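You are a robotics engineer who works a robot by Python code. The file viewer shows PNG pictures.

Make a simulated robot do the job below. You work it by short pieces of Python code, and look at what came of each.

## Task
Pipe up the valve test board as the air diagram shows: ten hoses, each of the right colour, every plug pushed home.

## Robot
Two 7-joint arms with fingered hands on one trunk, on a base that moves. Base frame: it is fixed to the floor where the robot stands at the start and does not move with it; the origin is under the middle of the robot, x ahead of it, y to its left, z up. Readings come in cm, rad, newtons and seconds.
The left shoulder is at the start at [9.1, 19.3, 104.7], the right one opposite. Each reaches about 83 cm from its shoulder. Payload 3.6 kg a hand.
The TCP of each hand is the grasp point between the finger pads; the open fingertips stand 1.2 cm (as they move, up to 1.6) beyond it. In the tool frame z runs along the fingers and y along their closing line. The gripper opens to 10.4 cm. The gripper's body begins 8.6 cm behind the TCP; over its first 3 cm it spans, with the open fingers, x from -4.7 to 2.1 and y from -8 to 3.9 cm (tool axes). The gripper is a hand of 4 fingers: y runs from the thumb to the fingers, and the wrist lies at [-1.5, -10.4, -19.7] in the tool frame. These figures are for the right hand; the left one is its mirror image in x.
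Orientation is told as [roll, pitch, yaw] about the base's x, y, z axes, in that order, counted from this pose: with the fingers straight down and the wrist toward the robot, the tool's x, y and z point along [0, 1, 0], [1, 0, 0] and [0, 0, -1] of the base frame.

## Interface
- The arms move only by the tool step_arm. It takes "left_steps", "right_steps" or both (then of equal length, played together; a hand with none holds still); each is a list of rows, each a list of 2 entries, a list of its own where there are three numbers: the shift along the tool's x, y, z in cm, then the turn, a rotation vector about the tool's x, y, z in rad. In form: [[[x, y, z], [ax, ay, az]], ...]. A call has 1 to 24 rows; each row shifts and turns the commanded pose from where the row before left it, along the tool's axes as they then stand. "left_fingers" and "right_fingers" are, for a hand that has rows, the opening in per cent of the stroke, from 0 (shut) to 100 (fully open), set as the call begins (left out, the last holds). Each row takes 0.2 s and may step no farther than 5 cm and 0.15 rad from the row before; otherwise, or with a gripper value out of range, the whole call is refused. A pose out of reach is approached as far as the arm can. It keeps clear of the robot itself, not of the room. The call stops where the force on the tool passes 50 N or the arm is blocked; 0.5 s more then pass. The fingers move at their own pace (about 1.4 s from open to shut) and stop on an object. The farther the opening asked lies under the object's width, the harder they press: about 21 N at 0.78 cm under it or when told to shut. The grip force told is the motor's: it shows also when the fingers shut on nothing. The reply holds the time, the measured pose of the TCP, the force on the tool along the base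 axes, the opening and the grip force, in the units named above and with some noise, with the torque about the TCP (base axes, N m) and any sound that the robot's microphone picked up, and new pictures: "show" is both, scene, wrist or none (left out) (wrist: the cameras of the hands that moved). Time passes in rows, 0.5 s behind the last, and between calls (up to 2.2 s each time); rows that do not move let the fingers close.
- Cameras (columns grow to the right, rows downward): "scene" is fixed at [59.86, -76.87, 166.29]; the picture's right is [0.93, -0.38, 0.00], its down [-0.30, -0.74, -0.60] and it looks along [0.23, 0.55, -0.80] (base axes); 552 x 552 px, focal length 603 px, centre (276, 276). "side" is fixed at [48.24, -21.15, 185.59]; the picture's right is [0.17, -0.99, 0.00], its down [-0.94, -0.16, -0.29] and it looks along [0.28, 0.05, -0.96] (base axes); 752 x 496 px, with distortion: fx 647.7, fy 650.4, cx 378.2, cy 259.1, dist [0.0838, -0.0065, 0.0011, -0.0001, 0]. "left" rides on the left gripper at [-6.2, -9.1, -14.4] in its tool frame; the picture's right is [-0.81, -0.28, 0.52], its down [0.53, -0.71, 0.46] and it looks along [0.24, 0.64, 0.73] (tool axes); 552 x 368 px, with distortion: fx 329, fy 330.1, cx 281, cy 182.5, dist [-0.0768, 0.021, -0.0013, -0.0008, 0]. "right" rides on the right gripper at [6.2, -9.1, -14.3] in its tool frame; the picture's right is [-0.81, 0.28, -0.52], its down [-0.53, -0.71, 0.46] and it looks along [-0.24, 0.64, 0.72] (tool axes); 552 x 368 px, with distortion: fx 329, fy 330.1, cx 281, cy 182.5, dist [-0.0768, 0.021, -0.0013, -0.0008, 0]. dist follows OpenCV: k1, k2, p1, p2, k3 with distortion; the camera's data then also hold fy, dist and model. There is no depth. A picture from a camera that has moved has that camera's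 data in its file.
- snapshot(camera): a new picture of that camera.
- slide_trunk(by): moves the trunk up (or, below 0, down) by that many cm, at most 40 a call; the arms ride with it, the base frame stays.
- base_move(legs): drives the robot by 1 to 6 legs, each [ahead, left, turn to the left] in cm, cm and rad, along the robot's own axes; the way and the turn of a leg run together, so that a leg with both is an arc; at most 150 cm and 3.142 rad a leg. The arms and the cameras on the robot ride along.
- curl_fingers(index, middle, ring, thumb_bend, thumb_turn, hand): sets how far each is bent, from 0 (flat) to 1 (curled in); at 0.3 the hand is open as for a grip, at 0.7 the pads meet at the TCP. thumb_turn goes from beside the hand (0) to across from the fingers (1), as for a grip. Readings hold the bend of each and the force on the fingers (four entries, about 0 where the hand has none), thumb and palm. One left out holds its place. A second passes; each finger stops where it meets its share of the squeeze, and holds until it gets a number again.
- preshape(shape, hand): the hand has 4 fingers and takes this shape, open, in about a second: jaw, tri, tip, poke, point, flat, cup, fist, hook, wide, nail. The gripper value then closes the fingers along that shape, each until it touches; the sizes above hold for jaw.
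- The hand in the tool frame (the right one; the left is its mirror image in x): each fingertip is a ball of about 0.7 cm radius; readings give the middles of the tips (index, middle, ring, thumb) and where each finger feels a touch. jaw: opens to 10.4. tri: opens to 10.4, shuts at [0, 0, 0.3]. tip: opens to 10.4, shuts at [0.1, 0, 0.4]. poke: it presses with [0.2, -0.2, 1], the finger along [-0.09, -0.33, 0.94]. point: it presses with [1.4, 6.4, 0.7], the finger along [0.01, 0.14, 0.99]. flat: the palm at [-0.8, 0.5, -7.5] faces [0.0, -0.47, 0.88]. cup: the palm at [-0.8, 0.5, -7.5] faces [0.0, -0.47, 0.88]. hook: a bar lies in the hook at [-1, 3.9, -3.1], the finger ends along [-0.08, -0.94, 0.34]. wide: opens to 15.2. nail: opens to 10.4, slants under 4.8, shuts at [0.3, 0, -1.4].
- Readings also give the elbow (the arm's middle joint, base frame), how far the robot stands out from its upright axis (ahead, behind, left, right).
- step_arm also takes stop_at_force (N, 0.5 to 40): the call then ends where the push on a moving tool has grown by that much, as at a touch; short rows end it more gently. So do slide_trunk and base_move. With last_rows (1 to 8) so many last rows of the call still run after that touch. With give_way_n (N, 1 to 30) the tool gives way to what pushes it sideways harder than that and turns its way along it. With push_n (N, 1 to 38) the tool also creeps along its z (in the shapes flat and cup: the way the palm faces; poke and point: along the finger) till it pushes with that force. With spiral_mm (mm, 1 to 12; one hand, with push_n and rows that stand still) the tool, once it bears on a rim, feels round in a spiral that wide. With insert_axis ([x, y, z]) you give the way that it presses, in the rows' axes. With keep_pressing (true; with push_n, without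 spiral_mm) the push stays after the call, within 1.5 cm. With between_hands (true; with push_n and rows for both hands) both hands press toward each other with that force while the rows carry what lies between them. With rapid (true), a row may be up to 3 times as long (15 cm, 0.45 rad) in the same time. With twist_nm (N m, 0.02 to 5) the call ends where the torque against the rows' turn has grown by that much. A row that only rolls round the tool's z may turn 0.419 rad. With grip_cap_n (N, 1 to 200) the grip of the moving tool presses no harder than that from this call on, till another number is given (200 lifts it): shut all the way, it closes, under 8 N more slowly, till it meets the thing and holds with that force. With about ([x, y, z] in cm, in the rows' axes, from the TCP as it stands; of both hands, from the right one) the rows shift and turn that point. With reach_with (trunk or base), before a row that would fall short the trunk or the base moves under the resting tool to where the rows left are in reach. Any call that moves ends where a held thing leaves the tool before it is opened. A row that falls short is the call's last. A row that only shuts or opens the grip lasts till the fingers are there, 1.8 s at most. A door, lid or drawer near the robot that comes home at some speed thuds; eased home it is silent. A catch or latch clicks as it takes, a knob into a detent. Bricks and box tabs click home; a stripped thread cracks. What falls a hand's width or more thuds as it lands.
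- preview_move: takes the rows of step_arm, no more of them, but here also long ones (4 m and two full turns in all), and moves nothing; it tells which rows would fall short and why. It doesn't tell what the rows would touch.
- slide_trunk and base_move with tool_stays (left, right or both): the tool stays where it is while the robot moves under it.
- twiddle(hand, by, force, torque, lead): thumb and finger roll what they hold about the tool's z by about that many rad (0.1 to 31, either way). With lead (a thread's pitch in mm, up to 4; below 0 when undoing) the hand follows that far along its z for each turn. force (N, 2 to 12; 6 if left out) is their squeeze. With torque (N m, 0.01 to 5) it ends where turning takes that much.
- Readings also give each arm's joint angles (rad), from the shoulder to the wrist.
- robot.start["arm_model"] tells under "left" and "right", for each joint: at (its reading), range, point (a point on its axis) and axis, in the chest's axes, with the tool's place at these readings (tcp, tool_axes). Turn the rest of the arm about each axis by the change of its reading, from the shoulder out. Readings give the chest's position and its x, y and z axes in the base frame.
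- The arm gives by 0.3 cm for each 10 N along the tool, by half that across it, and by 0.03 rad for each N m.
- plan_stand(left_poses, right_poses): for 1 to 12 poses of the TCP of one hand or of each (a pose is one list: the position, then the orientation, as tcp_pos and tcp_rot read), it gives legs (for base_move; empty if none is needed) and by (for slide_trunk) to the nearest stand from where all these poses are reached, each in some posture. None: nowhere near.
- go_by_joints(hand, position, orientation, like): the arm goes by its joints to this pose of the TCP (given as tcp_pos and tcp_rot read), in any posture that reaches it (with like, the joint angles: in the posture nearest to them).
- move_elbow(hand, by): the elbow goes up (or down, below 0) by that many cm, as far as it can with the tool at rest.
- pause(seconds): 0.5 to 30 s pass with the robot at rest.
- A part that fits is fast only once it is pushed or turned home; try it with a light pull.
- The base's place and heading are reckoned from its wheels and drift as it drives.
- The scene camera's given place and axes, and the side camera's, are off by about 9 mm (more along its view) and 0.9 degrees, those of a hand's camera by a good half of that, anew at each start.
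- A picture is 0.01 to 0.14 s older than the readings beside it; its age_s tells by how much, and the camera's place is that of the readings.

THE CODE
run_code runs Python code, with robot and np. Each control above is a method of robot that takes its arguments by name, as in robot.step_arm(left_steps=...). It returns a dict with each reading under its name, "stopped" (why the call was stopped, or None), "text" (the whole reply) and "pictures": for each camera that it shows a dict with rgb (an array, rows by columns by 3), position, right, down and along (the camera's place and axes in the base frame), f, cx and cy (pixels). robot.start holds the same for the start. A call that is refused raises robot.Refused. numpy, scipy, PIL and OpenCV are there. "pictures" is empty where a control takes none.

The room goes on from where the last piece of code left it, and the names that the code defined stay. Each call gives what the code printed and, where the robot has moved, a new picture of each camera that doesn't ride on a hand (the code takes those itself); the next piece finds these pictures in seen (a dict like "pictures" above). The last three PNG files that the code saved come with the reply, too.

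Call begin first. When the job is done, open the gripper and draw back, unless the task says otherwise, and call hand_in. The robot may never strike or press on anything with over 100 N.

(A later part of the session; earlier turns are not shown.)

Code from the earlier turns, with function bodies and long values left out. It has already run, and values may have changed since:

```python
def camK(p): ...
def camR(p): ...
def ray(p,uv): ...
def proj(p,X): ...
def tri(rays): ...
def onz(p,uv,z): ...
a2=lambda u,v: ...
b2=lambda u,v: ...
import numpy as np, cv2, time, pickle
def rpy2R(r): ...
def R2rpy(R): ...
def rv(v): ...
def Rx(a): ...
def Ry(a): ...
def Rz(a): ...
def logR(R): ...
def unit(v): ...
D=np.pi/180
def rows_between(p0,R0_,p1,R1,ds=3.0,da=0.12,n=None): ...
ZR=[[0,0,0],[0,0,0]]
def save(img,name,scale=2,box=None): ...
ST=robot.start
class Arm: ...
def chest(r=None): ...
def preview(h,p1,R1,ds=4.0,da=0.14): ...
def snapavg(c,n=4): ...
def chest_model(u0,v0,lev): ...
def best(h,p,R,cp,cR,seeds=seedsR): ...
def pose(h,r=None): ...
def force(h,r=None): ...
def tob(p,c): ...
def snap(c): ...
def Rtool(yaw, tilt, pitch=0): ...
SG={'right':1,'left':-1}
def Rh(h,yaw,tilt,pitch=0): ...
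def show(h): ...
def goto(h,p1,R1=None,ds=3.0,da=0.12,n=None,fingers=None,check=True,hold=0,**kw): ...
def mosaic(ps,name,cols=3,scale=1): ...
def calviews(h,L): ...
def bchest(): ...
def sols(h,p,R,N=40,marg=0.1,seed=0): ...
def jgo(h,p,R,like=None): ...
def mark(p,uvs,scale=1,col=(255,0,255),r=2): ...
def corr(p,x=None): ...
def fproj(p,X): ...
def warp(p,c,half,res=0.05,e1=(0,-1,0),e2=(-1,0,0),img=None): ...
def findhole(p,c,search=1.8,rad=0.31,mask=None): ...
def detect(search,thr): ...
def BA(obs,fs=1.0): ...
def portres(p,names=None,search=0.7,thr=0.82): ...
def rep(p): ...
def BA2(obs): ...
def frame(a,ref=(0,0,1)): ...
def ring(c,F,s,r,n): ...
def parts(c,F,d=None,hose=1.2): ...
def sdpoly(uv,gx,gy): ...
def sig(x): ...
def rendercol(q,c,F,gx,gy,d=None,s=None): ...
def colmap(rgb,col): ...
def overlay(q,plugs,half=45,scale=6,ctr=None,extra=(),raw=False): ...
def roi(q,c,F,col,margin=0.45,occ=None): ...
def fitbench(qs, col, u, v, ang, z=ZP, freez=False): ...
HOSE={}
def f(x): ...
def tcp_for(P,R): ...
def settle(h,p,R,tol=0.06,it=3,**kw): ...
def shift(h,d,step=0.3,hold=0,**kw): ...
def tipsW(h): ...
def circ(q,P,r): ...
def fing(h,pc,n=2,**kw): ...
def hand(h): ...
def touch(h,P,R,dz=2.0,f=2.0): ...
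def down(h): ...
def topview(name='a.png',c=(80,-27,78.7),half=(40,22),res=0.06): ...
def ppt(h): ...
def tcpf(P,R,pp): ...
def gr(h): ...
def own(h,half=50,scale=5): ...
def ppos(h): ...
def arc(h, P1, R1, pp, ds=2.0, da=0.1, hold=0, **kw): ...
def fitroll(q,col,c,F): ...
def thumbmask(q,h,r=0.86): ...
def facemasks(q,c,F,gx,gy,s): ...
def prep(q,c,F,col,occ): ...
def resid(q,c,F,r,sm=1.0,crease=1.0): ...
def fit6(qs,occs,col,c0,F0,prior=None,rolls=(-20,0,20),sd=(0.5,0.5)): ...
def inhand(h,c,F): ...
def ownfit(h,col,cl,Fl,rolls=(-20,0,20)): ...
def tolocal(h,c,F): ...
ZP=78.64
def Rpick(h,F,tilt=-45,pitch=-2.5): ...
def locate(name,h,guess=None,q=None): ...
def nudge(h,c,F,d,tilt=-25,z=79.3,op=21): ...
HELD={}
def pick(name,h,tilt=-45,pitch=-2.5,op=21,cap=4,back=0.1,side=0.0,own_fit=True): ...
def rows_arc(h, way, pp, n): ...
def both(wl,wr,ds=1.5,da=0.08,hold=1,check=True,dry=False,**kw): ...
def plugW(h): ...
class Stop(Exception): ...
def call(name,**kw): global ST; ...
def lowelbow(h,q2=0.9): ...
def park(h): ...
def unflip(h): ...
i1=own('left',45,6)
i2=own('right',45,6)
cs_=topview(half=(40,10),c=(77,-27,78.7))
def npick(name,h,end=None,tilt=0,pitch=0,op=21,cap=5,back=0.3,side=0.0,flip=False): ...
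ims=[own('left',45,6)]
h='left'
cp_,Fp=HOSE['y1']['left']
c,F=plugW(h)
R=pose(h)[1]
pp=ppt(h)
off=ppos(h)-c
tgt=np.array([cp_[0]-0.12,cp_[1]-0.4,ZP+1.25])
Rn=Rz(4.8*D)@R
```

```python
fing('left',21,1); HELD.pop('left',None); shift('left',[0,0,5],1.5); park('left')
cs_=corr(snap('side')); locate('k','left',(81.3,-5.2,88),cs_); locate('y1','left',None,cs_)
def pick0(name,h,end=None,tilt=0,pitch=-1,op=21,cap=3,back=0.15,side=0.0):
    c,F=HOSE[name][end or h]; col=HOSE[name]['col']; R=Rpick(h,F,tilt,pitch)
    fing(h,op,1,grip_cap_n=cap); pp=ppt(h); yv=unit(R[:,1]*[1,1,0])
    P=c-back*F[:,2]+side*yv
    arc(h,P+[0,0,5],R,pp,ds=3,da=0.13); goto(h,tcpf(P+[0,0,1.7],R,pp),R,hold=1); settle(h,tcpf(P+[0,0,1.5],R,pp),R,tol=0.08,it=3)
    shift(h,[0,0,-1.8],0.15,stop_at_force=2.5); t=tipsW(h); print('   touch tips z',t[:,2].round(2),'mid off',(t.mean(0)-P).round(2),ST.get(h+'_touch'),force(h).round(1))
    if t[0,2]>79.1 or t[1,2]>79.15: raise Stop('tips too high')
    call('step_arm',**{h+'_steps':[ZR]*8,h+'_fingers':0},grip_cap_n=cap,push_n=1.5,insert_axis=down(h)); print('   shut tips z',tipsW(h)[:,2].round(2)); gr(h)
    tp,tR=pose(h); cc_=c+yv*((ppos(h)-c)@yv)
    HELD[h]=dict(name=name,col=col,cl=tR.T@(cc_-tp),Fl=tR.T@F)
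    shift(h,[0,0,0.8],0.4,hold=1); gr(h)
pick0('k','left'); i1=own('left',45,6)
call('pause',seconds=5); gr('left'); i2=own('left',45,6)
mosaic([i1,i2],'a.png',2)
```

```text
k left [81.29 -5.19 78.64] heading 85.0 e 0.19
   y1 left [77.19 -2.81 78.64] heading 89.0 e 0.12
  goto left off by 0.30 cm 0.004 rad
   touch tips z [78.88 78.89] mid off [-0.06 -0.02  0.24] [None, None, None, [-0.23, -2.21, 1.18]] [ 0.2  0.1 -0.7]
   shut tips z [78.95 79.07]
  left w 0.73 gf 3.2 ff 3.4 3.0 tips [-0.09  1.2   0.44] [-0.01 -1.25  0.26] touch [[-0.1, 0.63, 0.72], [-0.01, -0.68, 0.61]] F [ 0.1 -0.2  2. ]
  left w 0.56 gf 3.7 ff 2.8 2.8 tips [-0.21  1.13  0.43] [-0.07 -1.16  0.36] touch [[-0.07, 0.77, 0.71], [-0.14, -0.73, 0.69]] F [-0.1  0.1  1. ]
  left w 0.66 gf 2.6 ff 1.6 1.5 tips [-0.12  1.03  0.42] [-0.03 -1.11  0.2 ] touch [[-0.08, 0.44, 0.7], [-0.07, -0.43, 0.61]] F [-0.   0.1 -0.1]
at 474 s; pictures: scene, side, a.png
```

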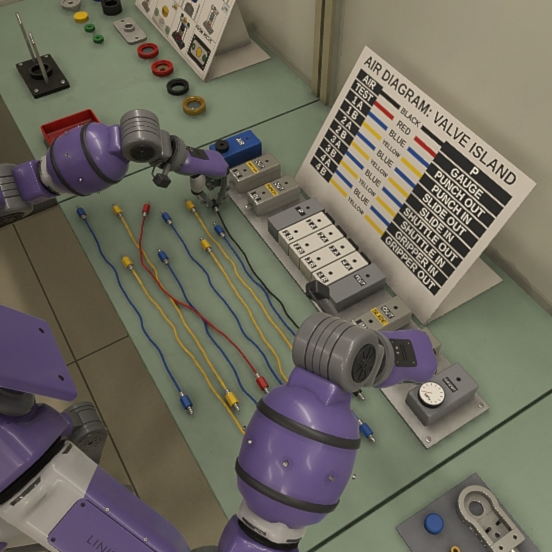

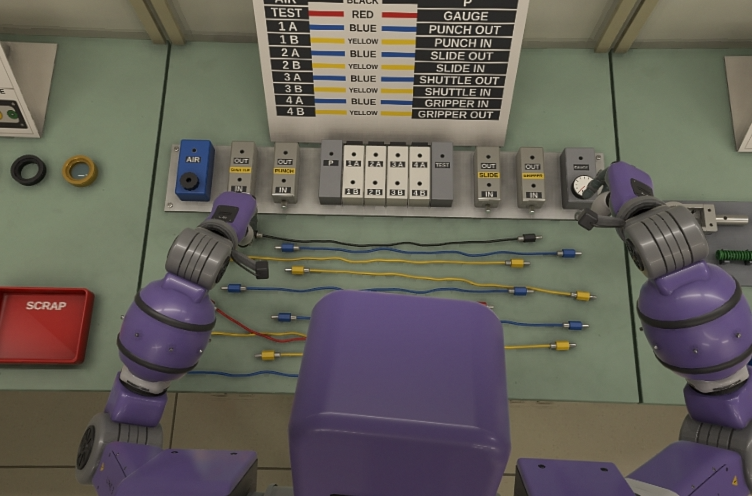

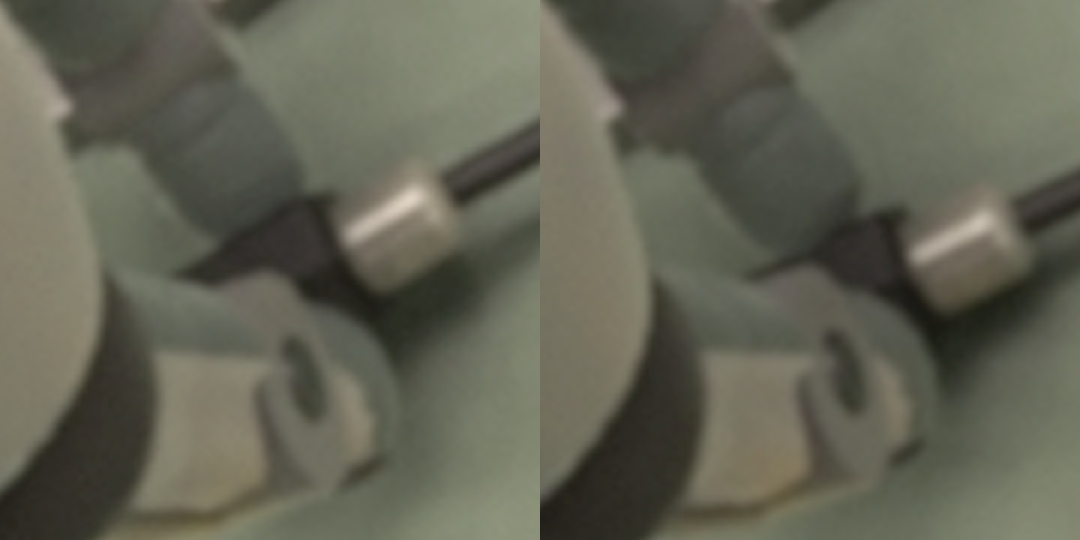

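```python
shift('left',[0,0,-0.5],0.25); fing('left',21,1); HELD.pop('left',None); shift('left',[0,0,5],1.5); park('left')
h='right'
q1=npick('b1',h,back=0.2); ims=[own(h,45,6)]
call('pause',seconds=4); gr(h)
fing(h,0,4,grip_cap_n=10); gr(h); call('pause',seconds=4); gr(h); ims.append(own(h,45,6))
fing(h,0,4,grip_cap_n=11); gr(h); call('pause',seconds=4); gr(h); ims.append(own(h,45,6))
mosaic(ims,'a.png',3)
```

```text
touch tips z [78.64 78.74] mid off [0.21 0.01 0.03] [[0.51, 1.45, -0.72], None, None, [0.28, -1.88, -0.74]]
   shut tips z [78.59 78.72]
  right w 1.11 gf 5.0 ff 6.4 5.1 tips [ 0.3  1.2 -1.4] [ 0.24 -1.34 -1.54] touch [[0.43, 0.89, -1.25], [0.3, -0.76, -1.36]] F [0.2 0.  2.3]
  right w 1.06 gf 4.9 ff 4.3 3.8 tips [ 0.3  1.2 -1.4] [ 0.31 -1.41 -1.47] touch [[0.18, 0.71, -1.41], [0.26, -0.75, -1.3]] F [-0.3  0.7 -0.2]
  right w 1.06 gf 5.5 ff 4.2 3.7 tips [ 0.3  1.2 -1.4] [ 0.31 -1.41 -1.47] touch [[0.36, 0.72, -1.42], [0.33, -0.77, -1.37]] F [ 0.1  0.1 -0.1]
  right w 0.90 gf 10.0 ff 9.0 8.1 tips [ 0.29  0.99 -1.42] [ 0.17 -1.35 -1.55] touch [[0.31, 0.53, -1.4], [0.29, -0.82, -1.31]] F [-0.3  0.  -0. ]
  right w 0.89 gf 9.8 ff 9.1 8.3 tips [ 0.29  0.99 -1.42] [ 0.17 -1.35 -1.55] touch [[0.29, 0.62, -1.45], [0.33, -0.72, -1.25]] F [-0.1  0.  -0.1]
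  right w 0.89 gf 11.2 ff 9.0 8.3 tips [ 0.29  0.99 -1.42] [ 0.21 -1.32 -1.51] touch [[0.21, 0.55, -1.37], [0.32, -0.82, -1.35]] F [-0.2  0.2 -0.2]
  right w 0.89 gf 10.7 ff 9.2 8.2 tips [ 0.29  0.99 -1.42] [ 0.21 -1.32 -1.51] touch [[0.36, 0.64, -1.37], [0.34, -0.8, -1.24]] F [-0.  -0.1 -0.1]
at 507 s; pictures: scene, side, a.png
```

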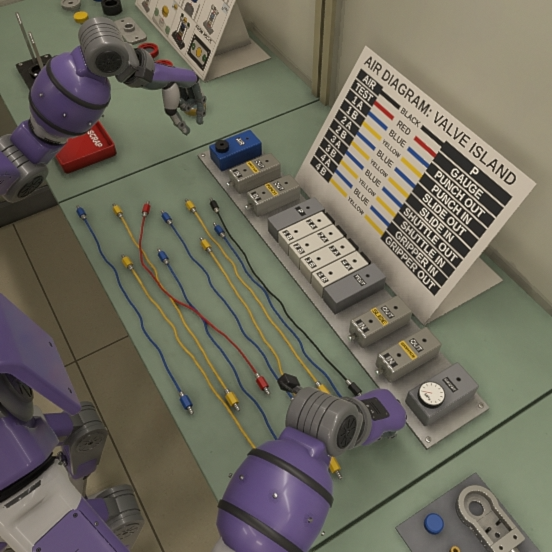

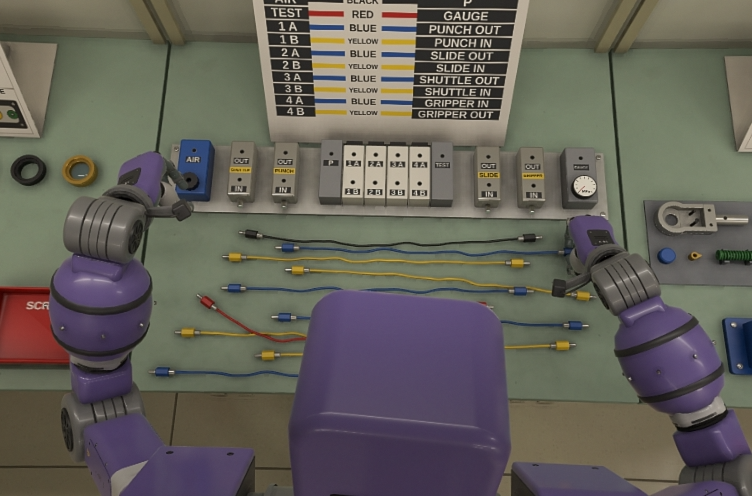

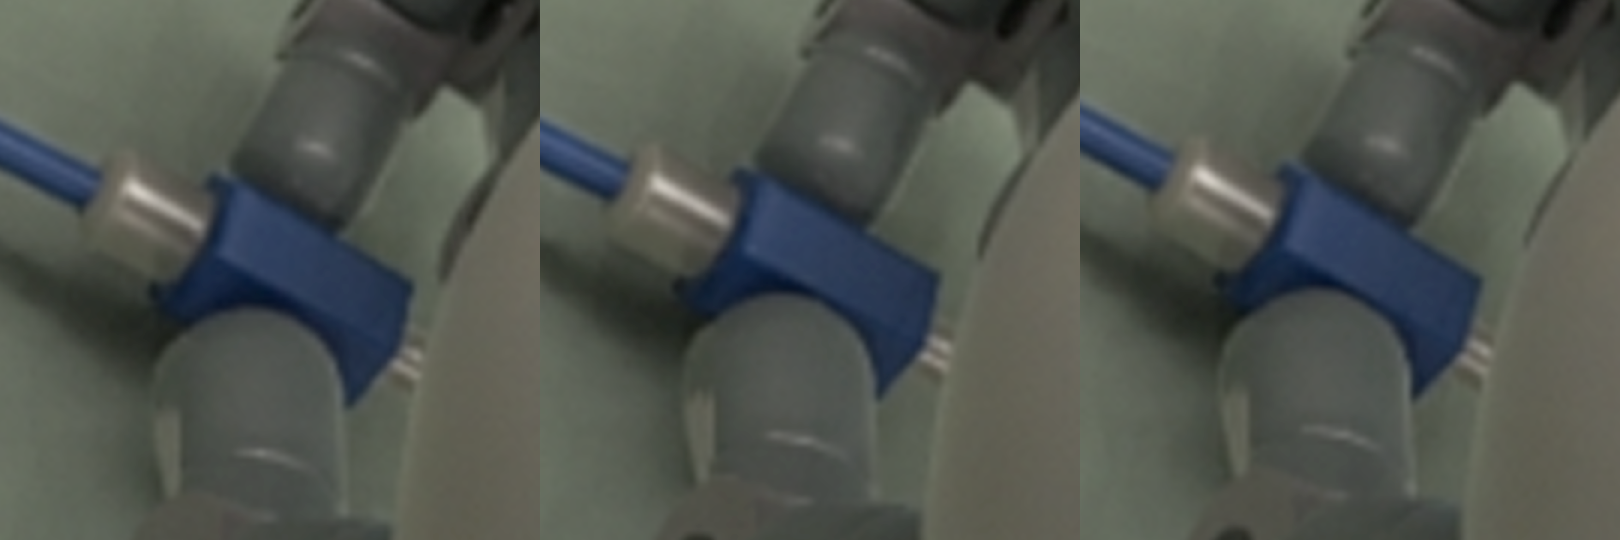

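```python
lib13=r'''
def capsules(h,shape,w=2.5):
    # (a,b,r) in the tool frame; w: distance of the tip centres
    o=(w-2.5)/2; V=lambda *x:np.array(x,float)
    if shape=='nail':
        I=[V(.28,1.15+o,-1.4),V(.45,2.95+o,-1.8),V(.7,4.7+.8*o,-3.6),V(1.2,3.6,-8)]; T=[V(.24,-1.35-o,-1.52),V(.35,-3.5-o,-2.1),V(.55,-4.4-.6*o,-5.2),V(.8,-2.3,-9.5)]
    else:
        I=[V(0,1.2+o,.38),V(.2,2.2+o,-1.05),V(.6,3.15+.7*o,-3.3),V(1.2,3.6,-8)]; T=[V(0,-1.3-o,.3),V(.2,-2.4-o,-1.5),V(.5,-3.4-.6*o,-4.8),V(.8,-2.3,-9.5)]
    M=[V(-.85,-.4,-4.7),V(-.9,.42,-3.15),V(-.9,2.9,-3.4),V(-.9,3.8,-8.2)]; Rg=[V(-2.5,-.7,-5.6),V(-2.6,.1,-4.05),V(-2.7,2.5,-4.3),V(-3.3,3,-9.2)]
    C=[]
    for n,Fg,rs in(('i',I,(.64,.7,.78)),('t',T,(.82,.92,1.55)),('m',M,(.64,.7,.78)),('r',Rg,(.64,.7,.78))):
        for k in range(3): C.append((n+str(k),Fg[k],Fg[k+1],rs[k]))
    for k,x in enumerate((0.4,-1.3,-3.0)): C.append(('p%d'%k,V(x,2.2,-9),V(x*0.6-0.6,-4,-12.5),1.8))
    C+=[('w0',V(-1.5,-6,-13.9),V(-1.5,-8,-16.5),3.9),('w1',V(-1.5,-10.4,-19.7),V(-1.5,-10.41,-19.7),5.6),('cam',V(6.5,-9.9,-15.2),V(6.5,-9.91,-15.2),2.1),('br',V(6,-10,-15),V(2,-6.5,-14.5),1.2)]
    m=V(SG[h],1,1); return [(n,a*m,b*m,r) for n,a,b,r in C]
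def capsW(h,p,R,shape,w=2.5): return [(n,p+R@a,p+R@b,r) for n,a,b,r in capsules(h,shape,w)]
def capsNow(h):
    t=np.array(ST[h+'_fingertips']); return capsW(h,*pose(h),ST[h+'_shape'],t[0,1]-t[3,1])
TT=np.linspace(0,1,9)[:,None]
def segd(P,a,b):
    d=b-a; t=np.clip((P-a)@d/max(d@d,1e-9),0,1); return np.linalg.norm(P-(a+t[:,None]*d),axis=1)
def clear(A,Bc,k=1):
    out=[]
    for n,a,b,r in A:
        P=a+TT*(b-a)
        for m,c,d,s in Bc: out.append((round(float(segd(P,c,d).min()-r-s),2),n,m))
    out.sort(); return out[:k]
def capmask(q,C,grow=0.1):
    m=np.zeros(q['rgb'].shape[:2],np.uint8)
    for n,a,b,r in C:
        if min((a-q['position'])@q['along'],(b-q['position'])@q['along'])<r+1.5: continue
        uv=np.clip(fproj(q,np.r_[circ(q,a,r+grow),circ(q,b,r+grow)]),-2000,2000)
        cv2.fillConvexPoly(m,(cv2.convexHull(uv.astype(np.float32))*16).astype(np.int32),1,8,4)
    return m
def drawcaps(q,C,scale=2):
    im=cv2.resize(q['rgb'],None,fx=scale,fy=scale,interpolation=cv2.INTER_CUBIC)
    for n,a,b,r in C:
        if min((a-q['position'])@q['along'],(b-q['position'])@q['along'])<r+1.5: continue
        uv=(np.clip(fproj(q,np.r_[circ(q,a,r),circ(q,b,r)]),-2000,2000)+.5)*scale-.5
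        cv2.polylines(im,[(cv2.convexHull(uv.astype(np.float32))*16).astype(np.int32)],True,(0,255,0),1,cv2.LINE_AA,4)
    return im
def occl(q,c,grow=0.1):
    # hand parts nearer to the camera than the plug
    d=np.linalg.norm(c-q['position']); C=[]
    for h in('left','right'):
        for n,a,b,r in capsNow(h):
            if h==q['cam'] and n in('w0','w1','cam','br'): continue
            P=a+TT*(b-a); near=np.linalg.norm(P-q['position'],axis=1)<d+0.1
            if near.any(): C.append((n,P[near][0],P[near][-1],r))
    return capmask(q,C,grow)
def refit(h,cams=None,rolls=(0,),sdy=0.04,view=True,half=40,scale=6,qs=None):
    qs=qs or [corr(snap(c)) for c in (cams or [h])]; c0,F0=plugW(h); tp,tR=pose(h); P=ppos(h)+0.08*tR[:,1]; y=tR[:,1]
    occ=[occl(q,c0) for q in qs]
    c,F,e=fit6(qs,occ,HELD[h]['col'],c0,F0,prior=lambda c,F:(c+((P-c)@F[:,2])*F[:,2]-P)@y/sdy,rolls=rolls)
    HELD[h]['cl']=tR.T@(c-tp); HELD[h]['Fl']=tR.T@F; print('   fit',h,inhand(h,c,F),'e %.4f'%e)
    return [overlay(q,[(c,F)],half,scale) for q in qs]
'''
open('lib13.py','w').write(lib13); exec(lib13)
ims=refit('right',rolls=(-20,0,20)); q=corr(snap('right'))
save(drawcaps(q,capsNow('right')[:12],2)[150:700,400:950],'a.png',1); mosaic(ims,'b.png',1)
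q=corr(snap('scene')); save(drawcaps(q,capsNow('right'),4)[1350:1950,1000:1750],'c.png',1)
```

```text
fit right ang -96.6 ydev -1.9 | axial 0.08 out 0.21 y 0.07 | off-flat 19.2 e 0.0061
at 507 s; pictures: a.png, b.png, c.png
```

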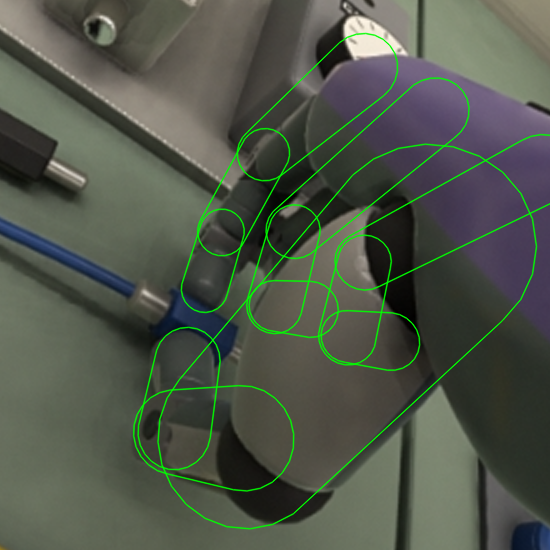

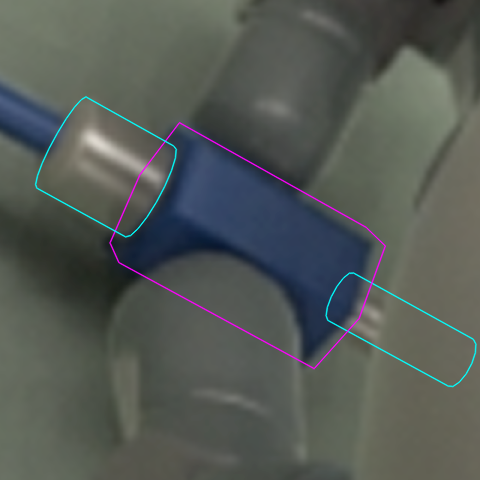

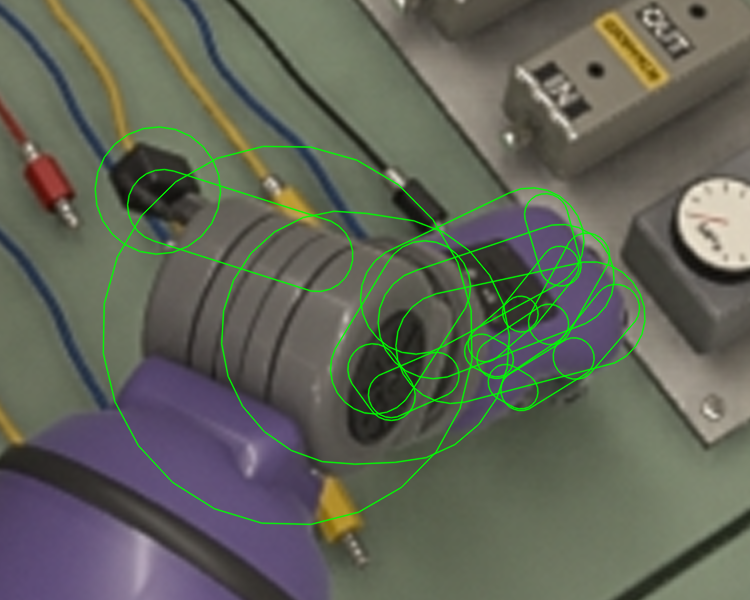

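```python
h='right'; pp=ppt(h); P=ppos(h); print(P)
ims=[]
try:
    P[2]=79.0
    arc(h,P,Rh(h,0,-10),pp,hold=1); gr(h)
    for tl in(-25,-40,-52):
        arc(h,P,Rh(h,0,tl),pp,da=0.07,hold=2); gr(h); print(ppos(h))
        tp,tR=pose(h); c=plugW(h)[0]; F=Rx(-8*D)@HOSE['b1'][h][1]@Rz(-10*D); HELD[h]['Fl']=tR.T@F
        ims+=refit(h,rolls=(-20,0,20))
    shift(h,[0,0,1.0],0.5,hold=2); gr(h); ims+=refit(h)
    call('pause',seconds=5); gr(h); ims+=refit(h)
except Stop as e: print(e); ims.append(own(h,40,6))
mosaic(ims,'a.png',3)
```

```text
[ 78.885 -59.459  79.793]
  right w 0.89 gf 10.9 ff 9.4 8.5 tips [ 0.29  0.99 -1.42] [ 0.21 -1.32 -1.51] touch [[0.31, 0.63, -1.46], [0.29, -0.84, -1.26]] F [ 0.4  0.4 -0.3]
  right w 0.86 gf 10.8 ff 10.3 9.3 tips [ 0.24  1.03 -1.37] [ 0.24 -1.28 -1.61] touch [[0.29, 0.59, -1.53], [0.29, -0.76, -1.38]] F [ 0.1 -0.6  2.1]
[ 78.807 -59.496  78.948]
   fit right ang -82.5 ydev -1.6 | axial -0.02 out 0.18 y 0.07 | off-flat 18.4 e 0.0077
  right w 0.55 gf 11.1 ff 8.5 8.1 tips [ 0.54  0.93 -1.29] [ 0.28 -1.09 -1.62] touch [[0.42, 0.46, -1.42], [0.29, -0.75, -1.44]] F [-0.2 -0.4  0.1]
[ 79.01  -59.376  78.948]
   fit right ang -72.3 ydev -5.4 | axial 0.26 out 0.03 y 0.05 | off-flat 26.8 e 0.0147
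  right w 0.58 gf 10.9 ff 11.1 10.7 tips [ 0.42  0.88 -1.39] [ 0.28 -1.24 -1.63] touch [[0.2, 0.5, -1.25], [0.29, -0.78, -1.44]] F [-0.2 -0.2  2.9]
[ 78.843 -59.113  79.075]
   fit right ang -70.6 ydev -19.5 | axial 0.49 out 0.10 y -0.09 | off-flat 12.4 e 0.0206
  right w 0.58 gf 11.0 ff 9.3 8.6 tips [ 0.47  0.93 -1.45] [ 0.3  -1.19 -1.54] touch [[0.32, 0.54, -1.26], [0.43, -0.89, -1.48]] F [-0.1 -0.4 -0.1]
   fit right ang -73.7 ydev -12.9 | axial 0.41 out 0.03 y -0.02 | off-flat 16.7 e 0.0142
  right w 0.60 gf 11.4 ff 9.6 9.2 tips [ 0.46  0.82 -1.37] [ 0.52 -1.21 -1.6 ] touch [[0.32, 0.51, -1.39], [0.51, -0.75, -1.5]] F [ 0. -0. -0.]
   fit right ang -73.2 ydev -13.9 | axial 0.37 out -0.04 y -0.02 | off-flat 16.2 e 0.0134
at 521 s; pictures: scene, side, a.png
```

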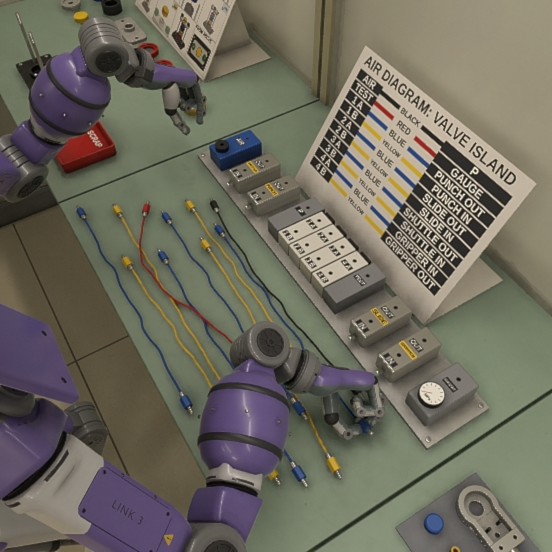

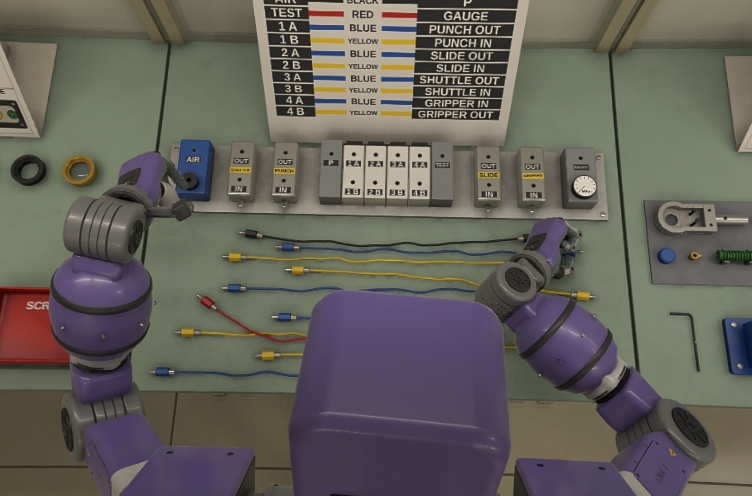

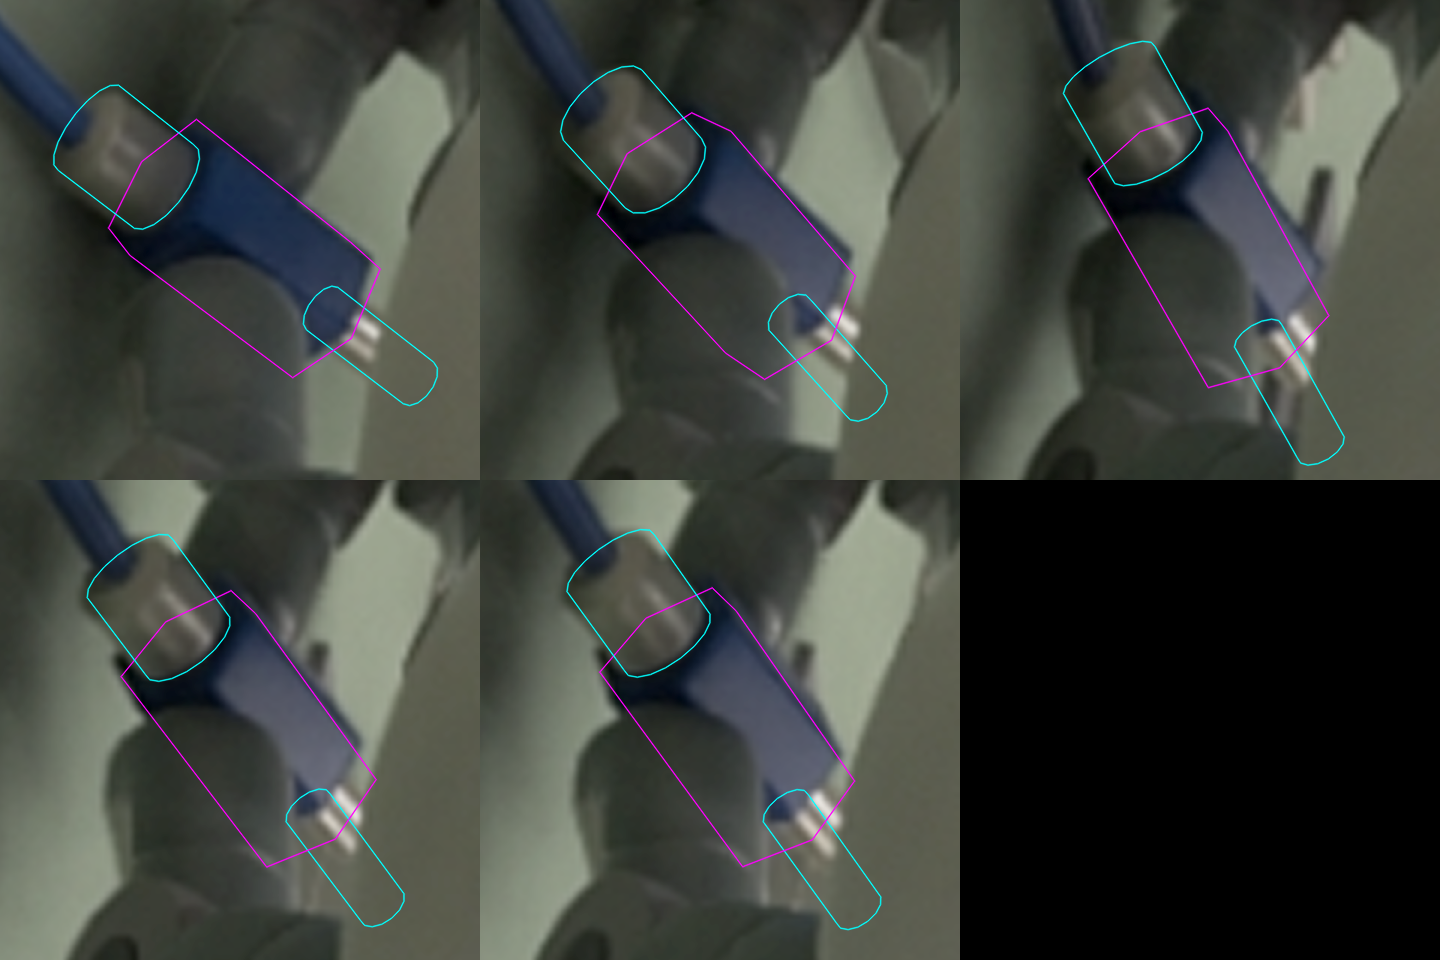

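```python
arc(h,np.array([79.5,-57,82]),Rh(h,0,-10),pp,da=0.1); gr(h)
arc(h,np.array([80,-51,84.5]),Rh(h,0,38),pp,da=0.1,hold=1); gr(h); show(h)
print(ST['left_shape'])
goto('left',[78,-22,96],Rh('left',10,40))
goto('left',[79,-36,88],Rh('left',15,45),hold=2); show('left'); gr(h)
ql=corr(snap('left')); qr=corr(snap('right'))
save(ql,'b.png',2)
mosaic([overlay(q,[],45,7,ctr=ppos(h),raw=True) for q in(ql,qr)],'a.png',2)
```

```text
right w 0.61 gf 11.0 ff 9.5 9.2 tips [ 0.46  0.82 -1.37] [ 0.52 -1.21 -1.6 ] touch [[0.39, 0.54, -1.37], [0.52, -0.83, -1.5]] F [-0.4 -0.1  0.3]
  right w 0.57 gf 11.4 ff 9.6 9.6 tips [ 0.39  0.74 -1.37] [ 0.37 -1.21 -1.65] touch [[0.37, 0.54, -1.47], [0.46, -0.81, -1.42]] F [-0.1 -0.8  0.1]
right pos [ 79.99 -50.35  83.36] tilt,pitch,yaw [37.9  0.2  0.2] F [-0.1 -0.8  0.1] w 0.57 gf 11.4 q [ 0.66  0.74 -0.08  1.87  1.17 -1.06  0.44]
tip
left pos [ 79.08 -35.95  88.  ] tilt,pitch,yaw [-44.9   0.3 -15.3] F [ 0.8 -0.2 -0. ] w 2.2 gf 0.0 q [ 0.96  0.21 -0.49  1.89  0.77 -1.24  0.71]
  right w 0.57 gf 10.7 ff 10.0 9.8 tips [ 0.42  0.93 -1.39] [ 0.28 -1.18 -1.61] touch [[0.31, 0.44, -1.38], [0.33, -0.85, -1.51]] F [ 0.3  0.3 -0.6]
at 530 s; pictures: scene, side, b.png, a.png
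```

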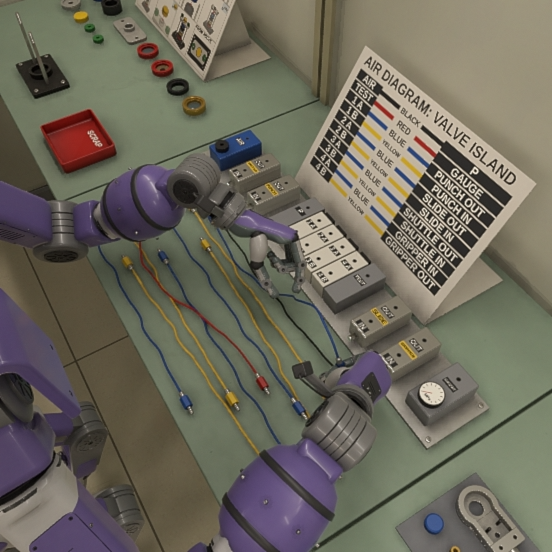

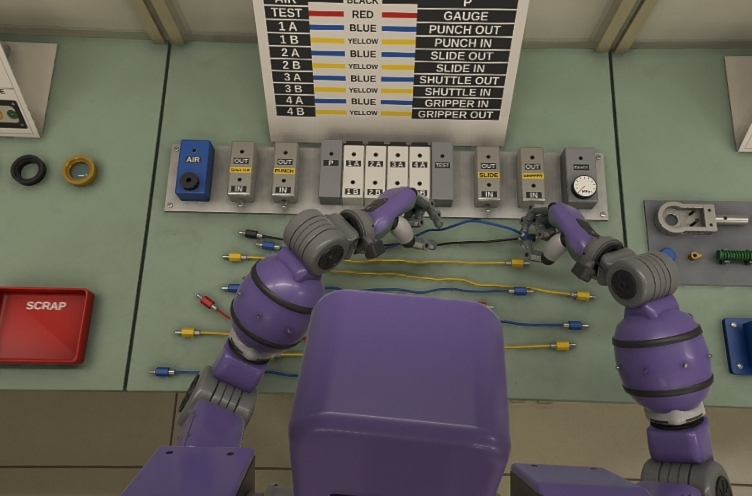

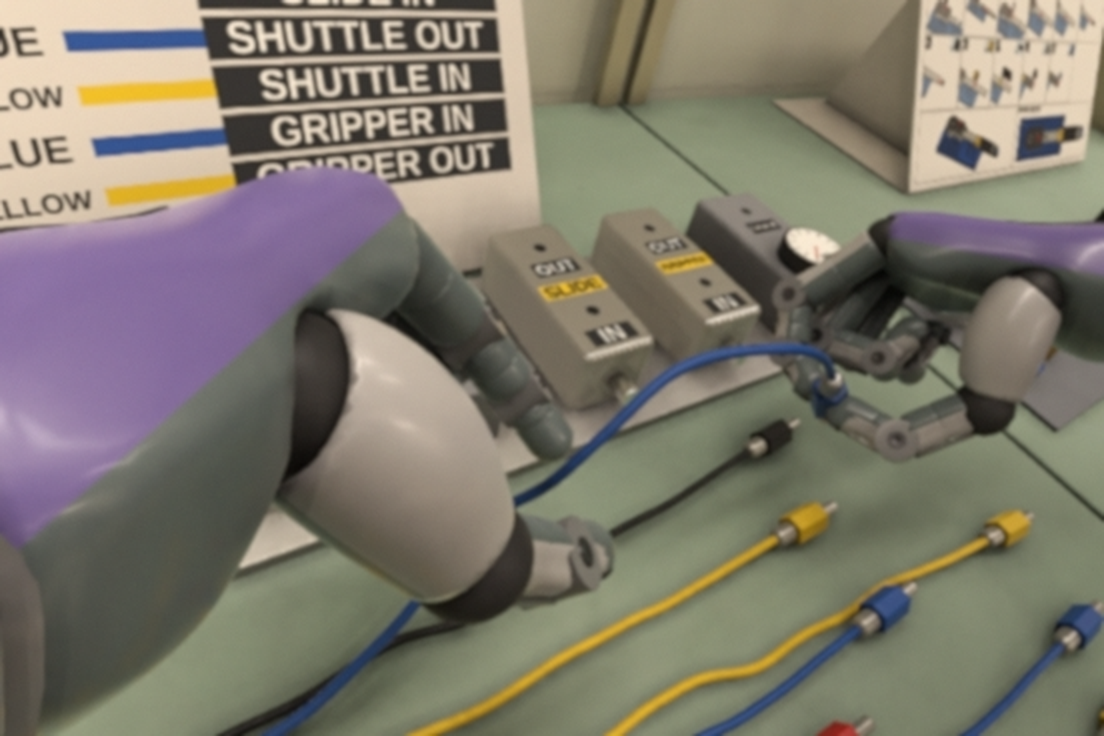

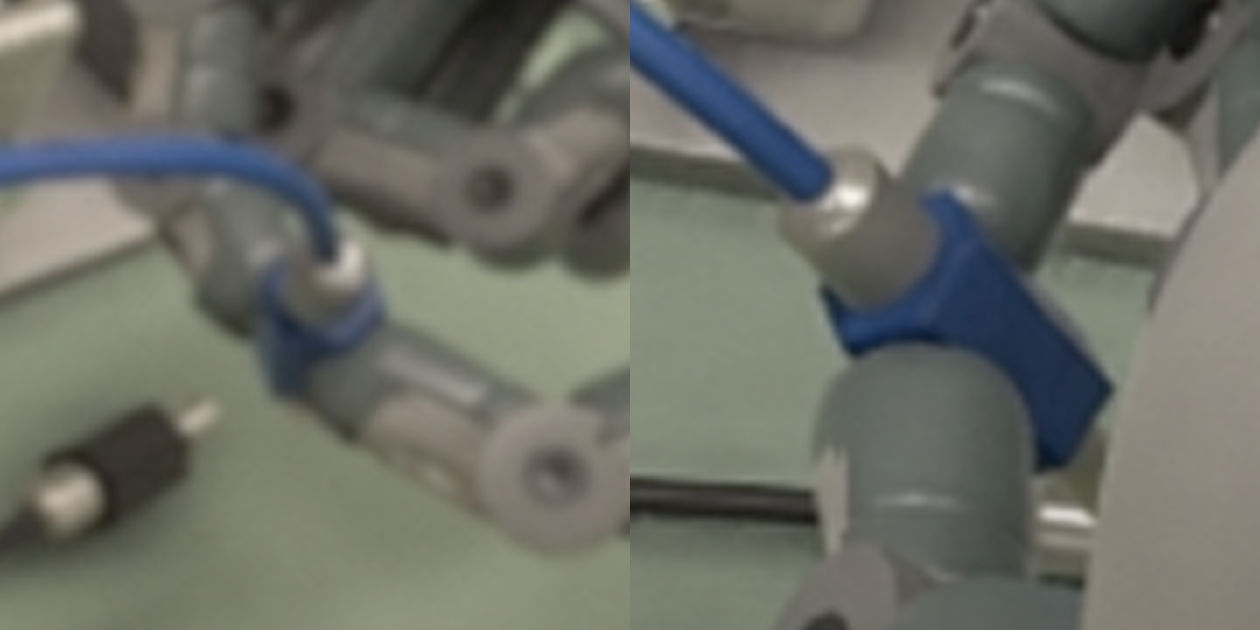

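```python
s=open('lib13.py').read()
s=s.replace("V(.55,-4.4-.6*o,-5.2),V(.8,-2.3,-9.5)]","V(0,-4.3-.6*o,-5.3),V(.3,-2.6,-9)]").replace("V(.35,-3.5-o,-2.1)","V(.2,-3.5-o,-2.1)").replace("V(.5,-3.4-.6*o,-4.8),V(.8,-2.3,-9.5)]","V(.1,-3.4-.6*o,-4.8),V(.3,-2.4,-9)]")
s=s.replace("('t',T,(.82,.92,1.55))","('t',T,(.8,.9,1.05))").replace("    for k,x in enumerate((0.4","    C.append(('t3',T[2]*.68+T[3]*.32,T[3],1.5))\n    for k,x in enumerate((0.4")
s=s.replace("('cam',V(6.5,-9.9,-15.2),V(6.5,-9.91,-15.2),2.1)","('cam',V(6.3,-9.6,-14.9),V(6.3,-9.61,-14.9),1.8)").replace("V(-1.5,-10.41,-19.7),5.6)","V(-1.5,-10.41,-19.7),5.3)")
s=s.replace("    t=np.array(ST[h+'_fingertips']); return capsW(h,*pose(h),ST[h+'_shape'],t[0,1]-t[3,1])",
"""    t=np.array(ST[h+'_fingertips']); p,R=pose(h); C=capsW(h,p,R,ST[h+'_shape'],t[0,1]-t[3,1])
    for k,j in((0,0),(3,3)):
        d=p+R@t[j]-C[k][1]; C[k]=(C[k][0],C[k][1]+d,C[k][2]+d*.8,C[k][3])
    return C""")
open('lib13.py','w').write(s); exec(s)
ims=refit('right',qs=[qr,ql],rolls=(-20,0,20)); 
ims+=refit('right',qs=[qr],rolls=(-20,0,20))
save(drawcaps(ql,capsNow('right')[:16],4)[750:1150,1450:2208],'b.png',1.5); mosaic(ims,'a.png',3)
```

```text
fit right ang -77.3 ydev -5.0 | axial 0.32 out -0.01 y -0.04 | off-flat 15.0 e 0.0118
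   fit right ang -70.8 ydev 0.4 | axial 0.31 out 0.11 y 0.09 | off-flat 10.2 e 0.0088
at 530 s; pictures: b.png, a.png
```

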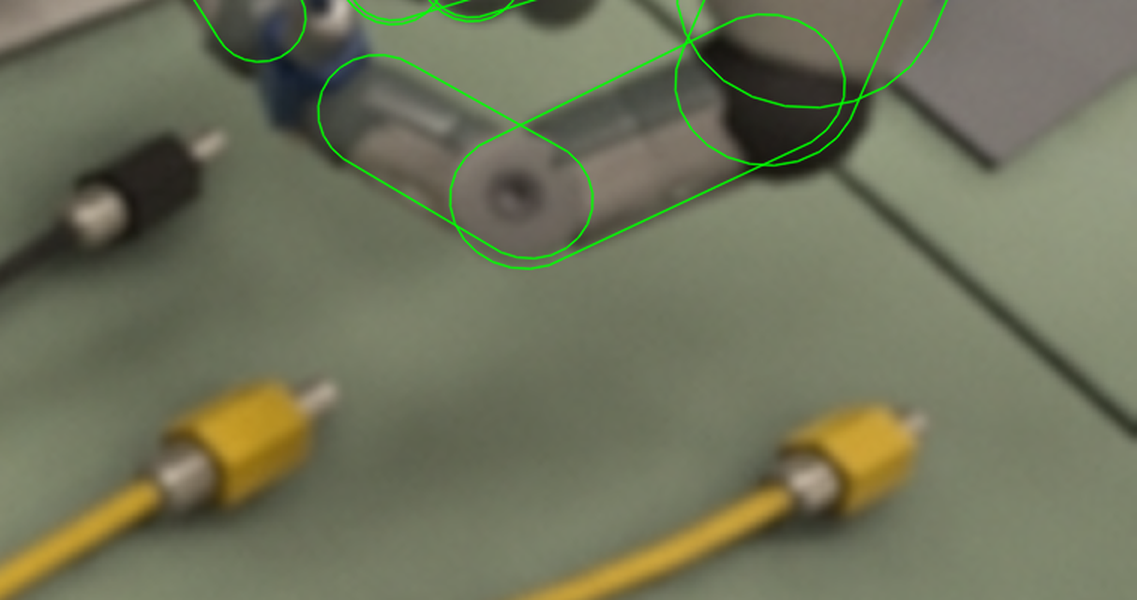

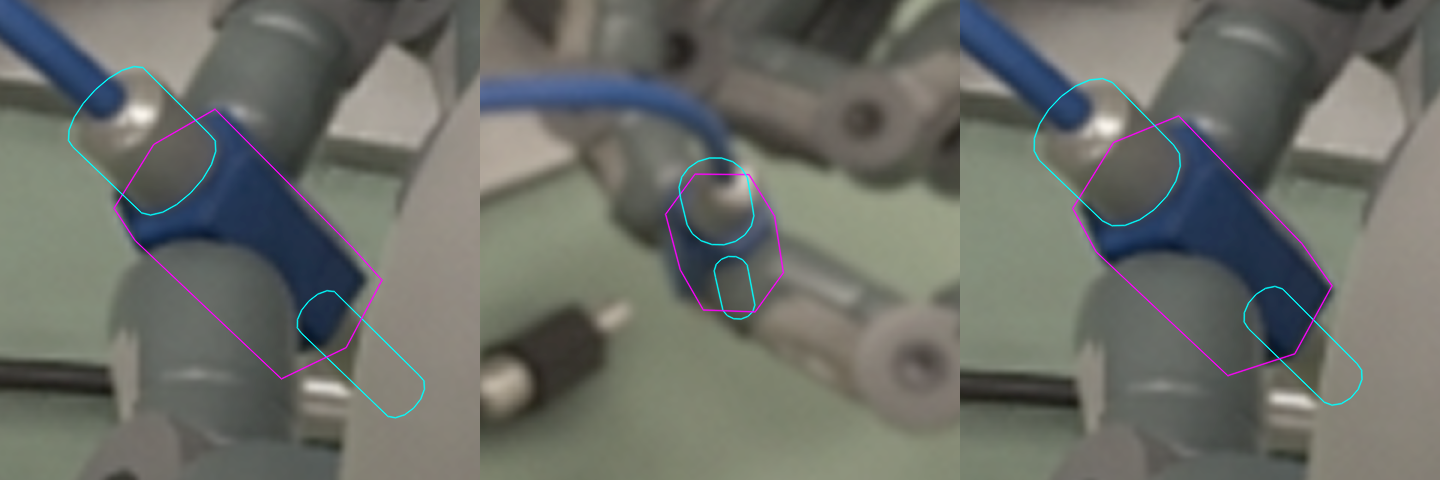

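```python
goto('left',[78,-25,95],Rh('left',10,40)); 
h='right'; pp=ppt(h)
both(None,[(np.array([79.2,-57.5,82]),Rh(h,0,-10)),(np.array([79,-59.3,79.6]),Rh(h,0,-22))],ds=2,da=0.12)
shift(h,[0,0,-1.0],0.15,stop_at_force=1.5); print(tipsW(h))
fing(h,23,2); HELD.pop(h); shift(h,[0,0,6],1.0)
goto(h,[80,-64,92],Rh(h,0,0)); goto('left',[80,-8,97],Rh('left',-10,20)); lowelbow('left'); lowelbow('right')
cs_=topview(half=(40,10),c=(77,-27,78.7))
locate('b1','right',(79,-59.7,-90),cs_); show('left'); show('right')
```

```text
goto left off by 0.31 cm 0.007 rad
[[ 80.115 -59.31   78.743]
 [ 78.015 -59.229  78.936]]
   b1 right [ 79.16 -59.43  78.64] heading -90.4 e 0.08
left pos [79.93 -8.05 96.9 ] tilt,pitch,yaw [-20.4  -0.1  10.3] F [-0.3 -0.9 -0.5] w 2.2 gf 0.0 q [ 1.06  0.72 -0.15  2.2   0.82 -1.71  0.9 ]
right pos [ 80.16 -63.88  91.97] tilt,pitch,yaw [0.2 0.2 0. ] F [-0.8  0.2  0.5] w 2.4 gf 0.0 q [ 0.91  0.98 -0.09  1.97  0.91 -1.48  0.37]
at 542 s; pictures: scene, side, a.png
```

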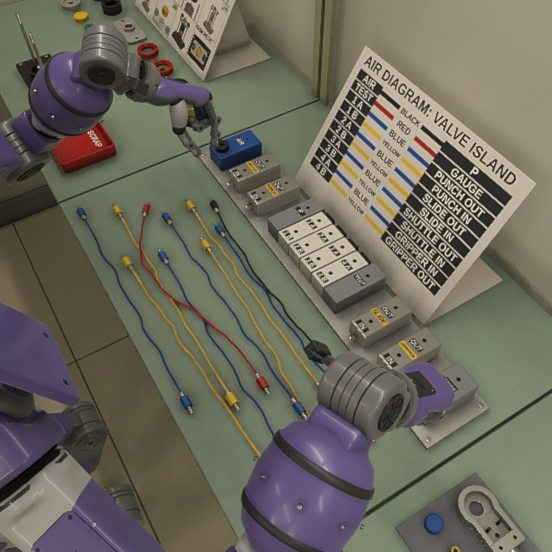

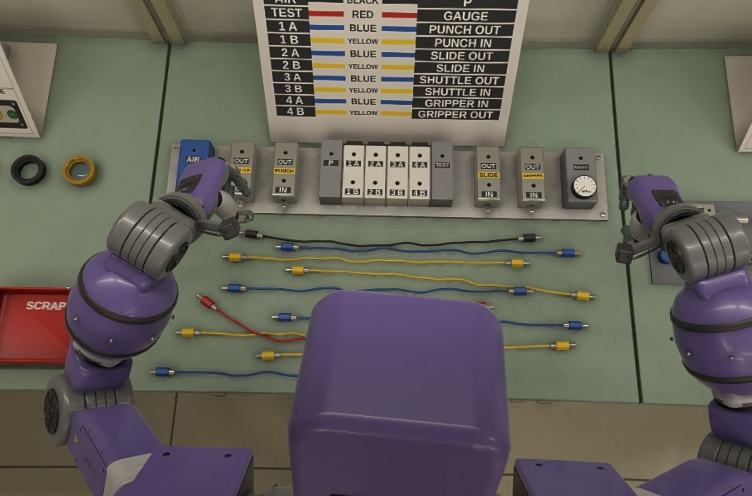

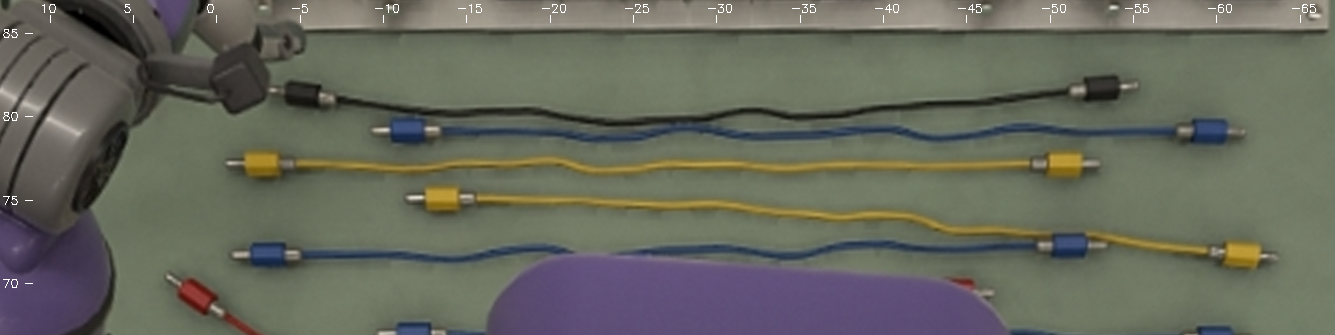

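```python
h='right'
q1=npick('b1',h,back=-1.85,op=15); ims=[overlay(q1,[HOSE['b1'][h]],40,6)]+refit(h,rolls=(-20,0,20))
fing(h,0,3,grip_cap_n=8); gr(h); shift(h,[0,0,1.5],0.7); call('pause',seconds=4); gr(h); ims+=refit(h)
mosaic(ims,'a.png',3)
```

```text
touch tips z [78.8  78.88] mid off [0.06 0.04 0.2 ] [[0.63, 1.37, -0.71], None, None, None]
   shut tips z [78.83 78.89]
  right w 0.21 gf 4.9 ff 6.8 4.3 tips [ 0.34  0.56 -1.45] [ 0.32 -1.05 -1.51] touch [[0.48, 0.43, -1.03], [0.3, -0.58, -1.39]] F [0.2 0.2 2.7]
  right w 0.17 gf 5.3 ff 3.5 3.4 tips [ 0.48  0.63 -1.3 ] [ 0.32 -1.11 -1.63] touch [[0.37, 0.0, -1.32], [0.33, -0.51, -1.49]] F [-0.5  0.7  0.3]
   fit right ang -97.5 ydev 0.6 | axial -1.77 out -0.11 y -0.13 | off-flat -25.8 e 0.0068
  right w 0.08 gf 7.5 ff 6.5 6.4 tips [ 0.37  0.55 -1.4 ] [ 0.13 -0.98 -1.48] touch [[0.37, 0.1, -1.33], [0.26, -0.56, -1.41]] F [ 0.1  0.2 -0.2]
  right w 0.08 gf 7.9 ff 6.5 6.6 tips [ 0.37  0.55 -1.4 ] [ 0.13 -0.98 -1.48] touch [[0.42, 0.05, -1.34], [0.36, -0.47, -1.39]] F [ 0.1 -0.  -0.2]
   fit right ang -100.0 ydev 2.6 | axial -1.73 out 0.04 y -0.16 | off-flat -26.9 e 0.0074
at 559 s; pictures: scene, side, a.png
```

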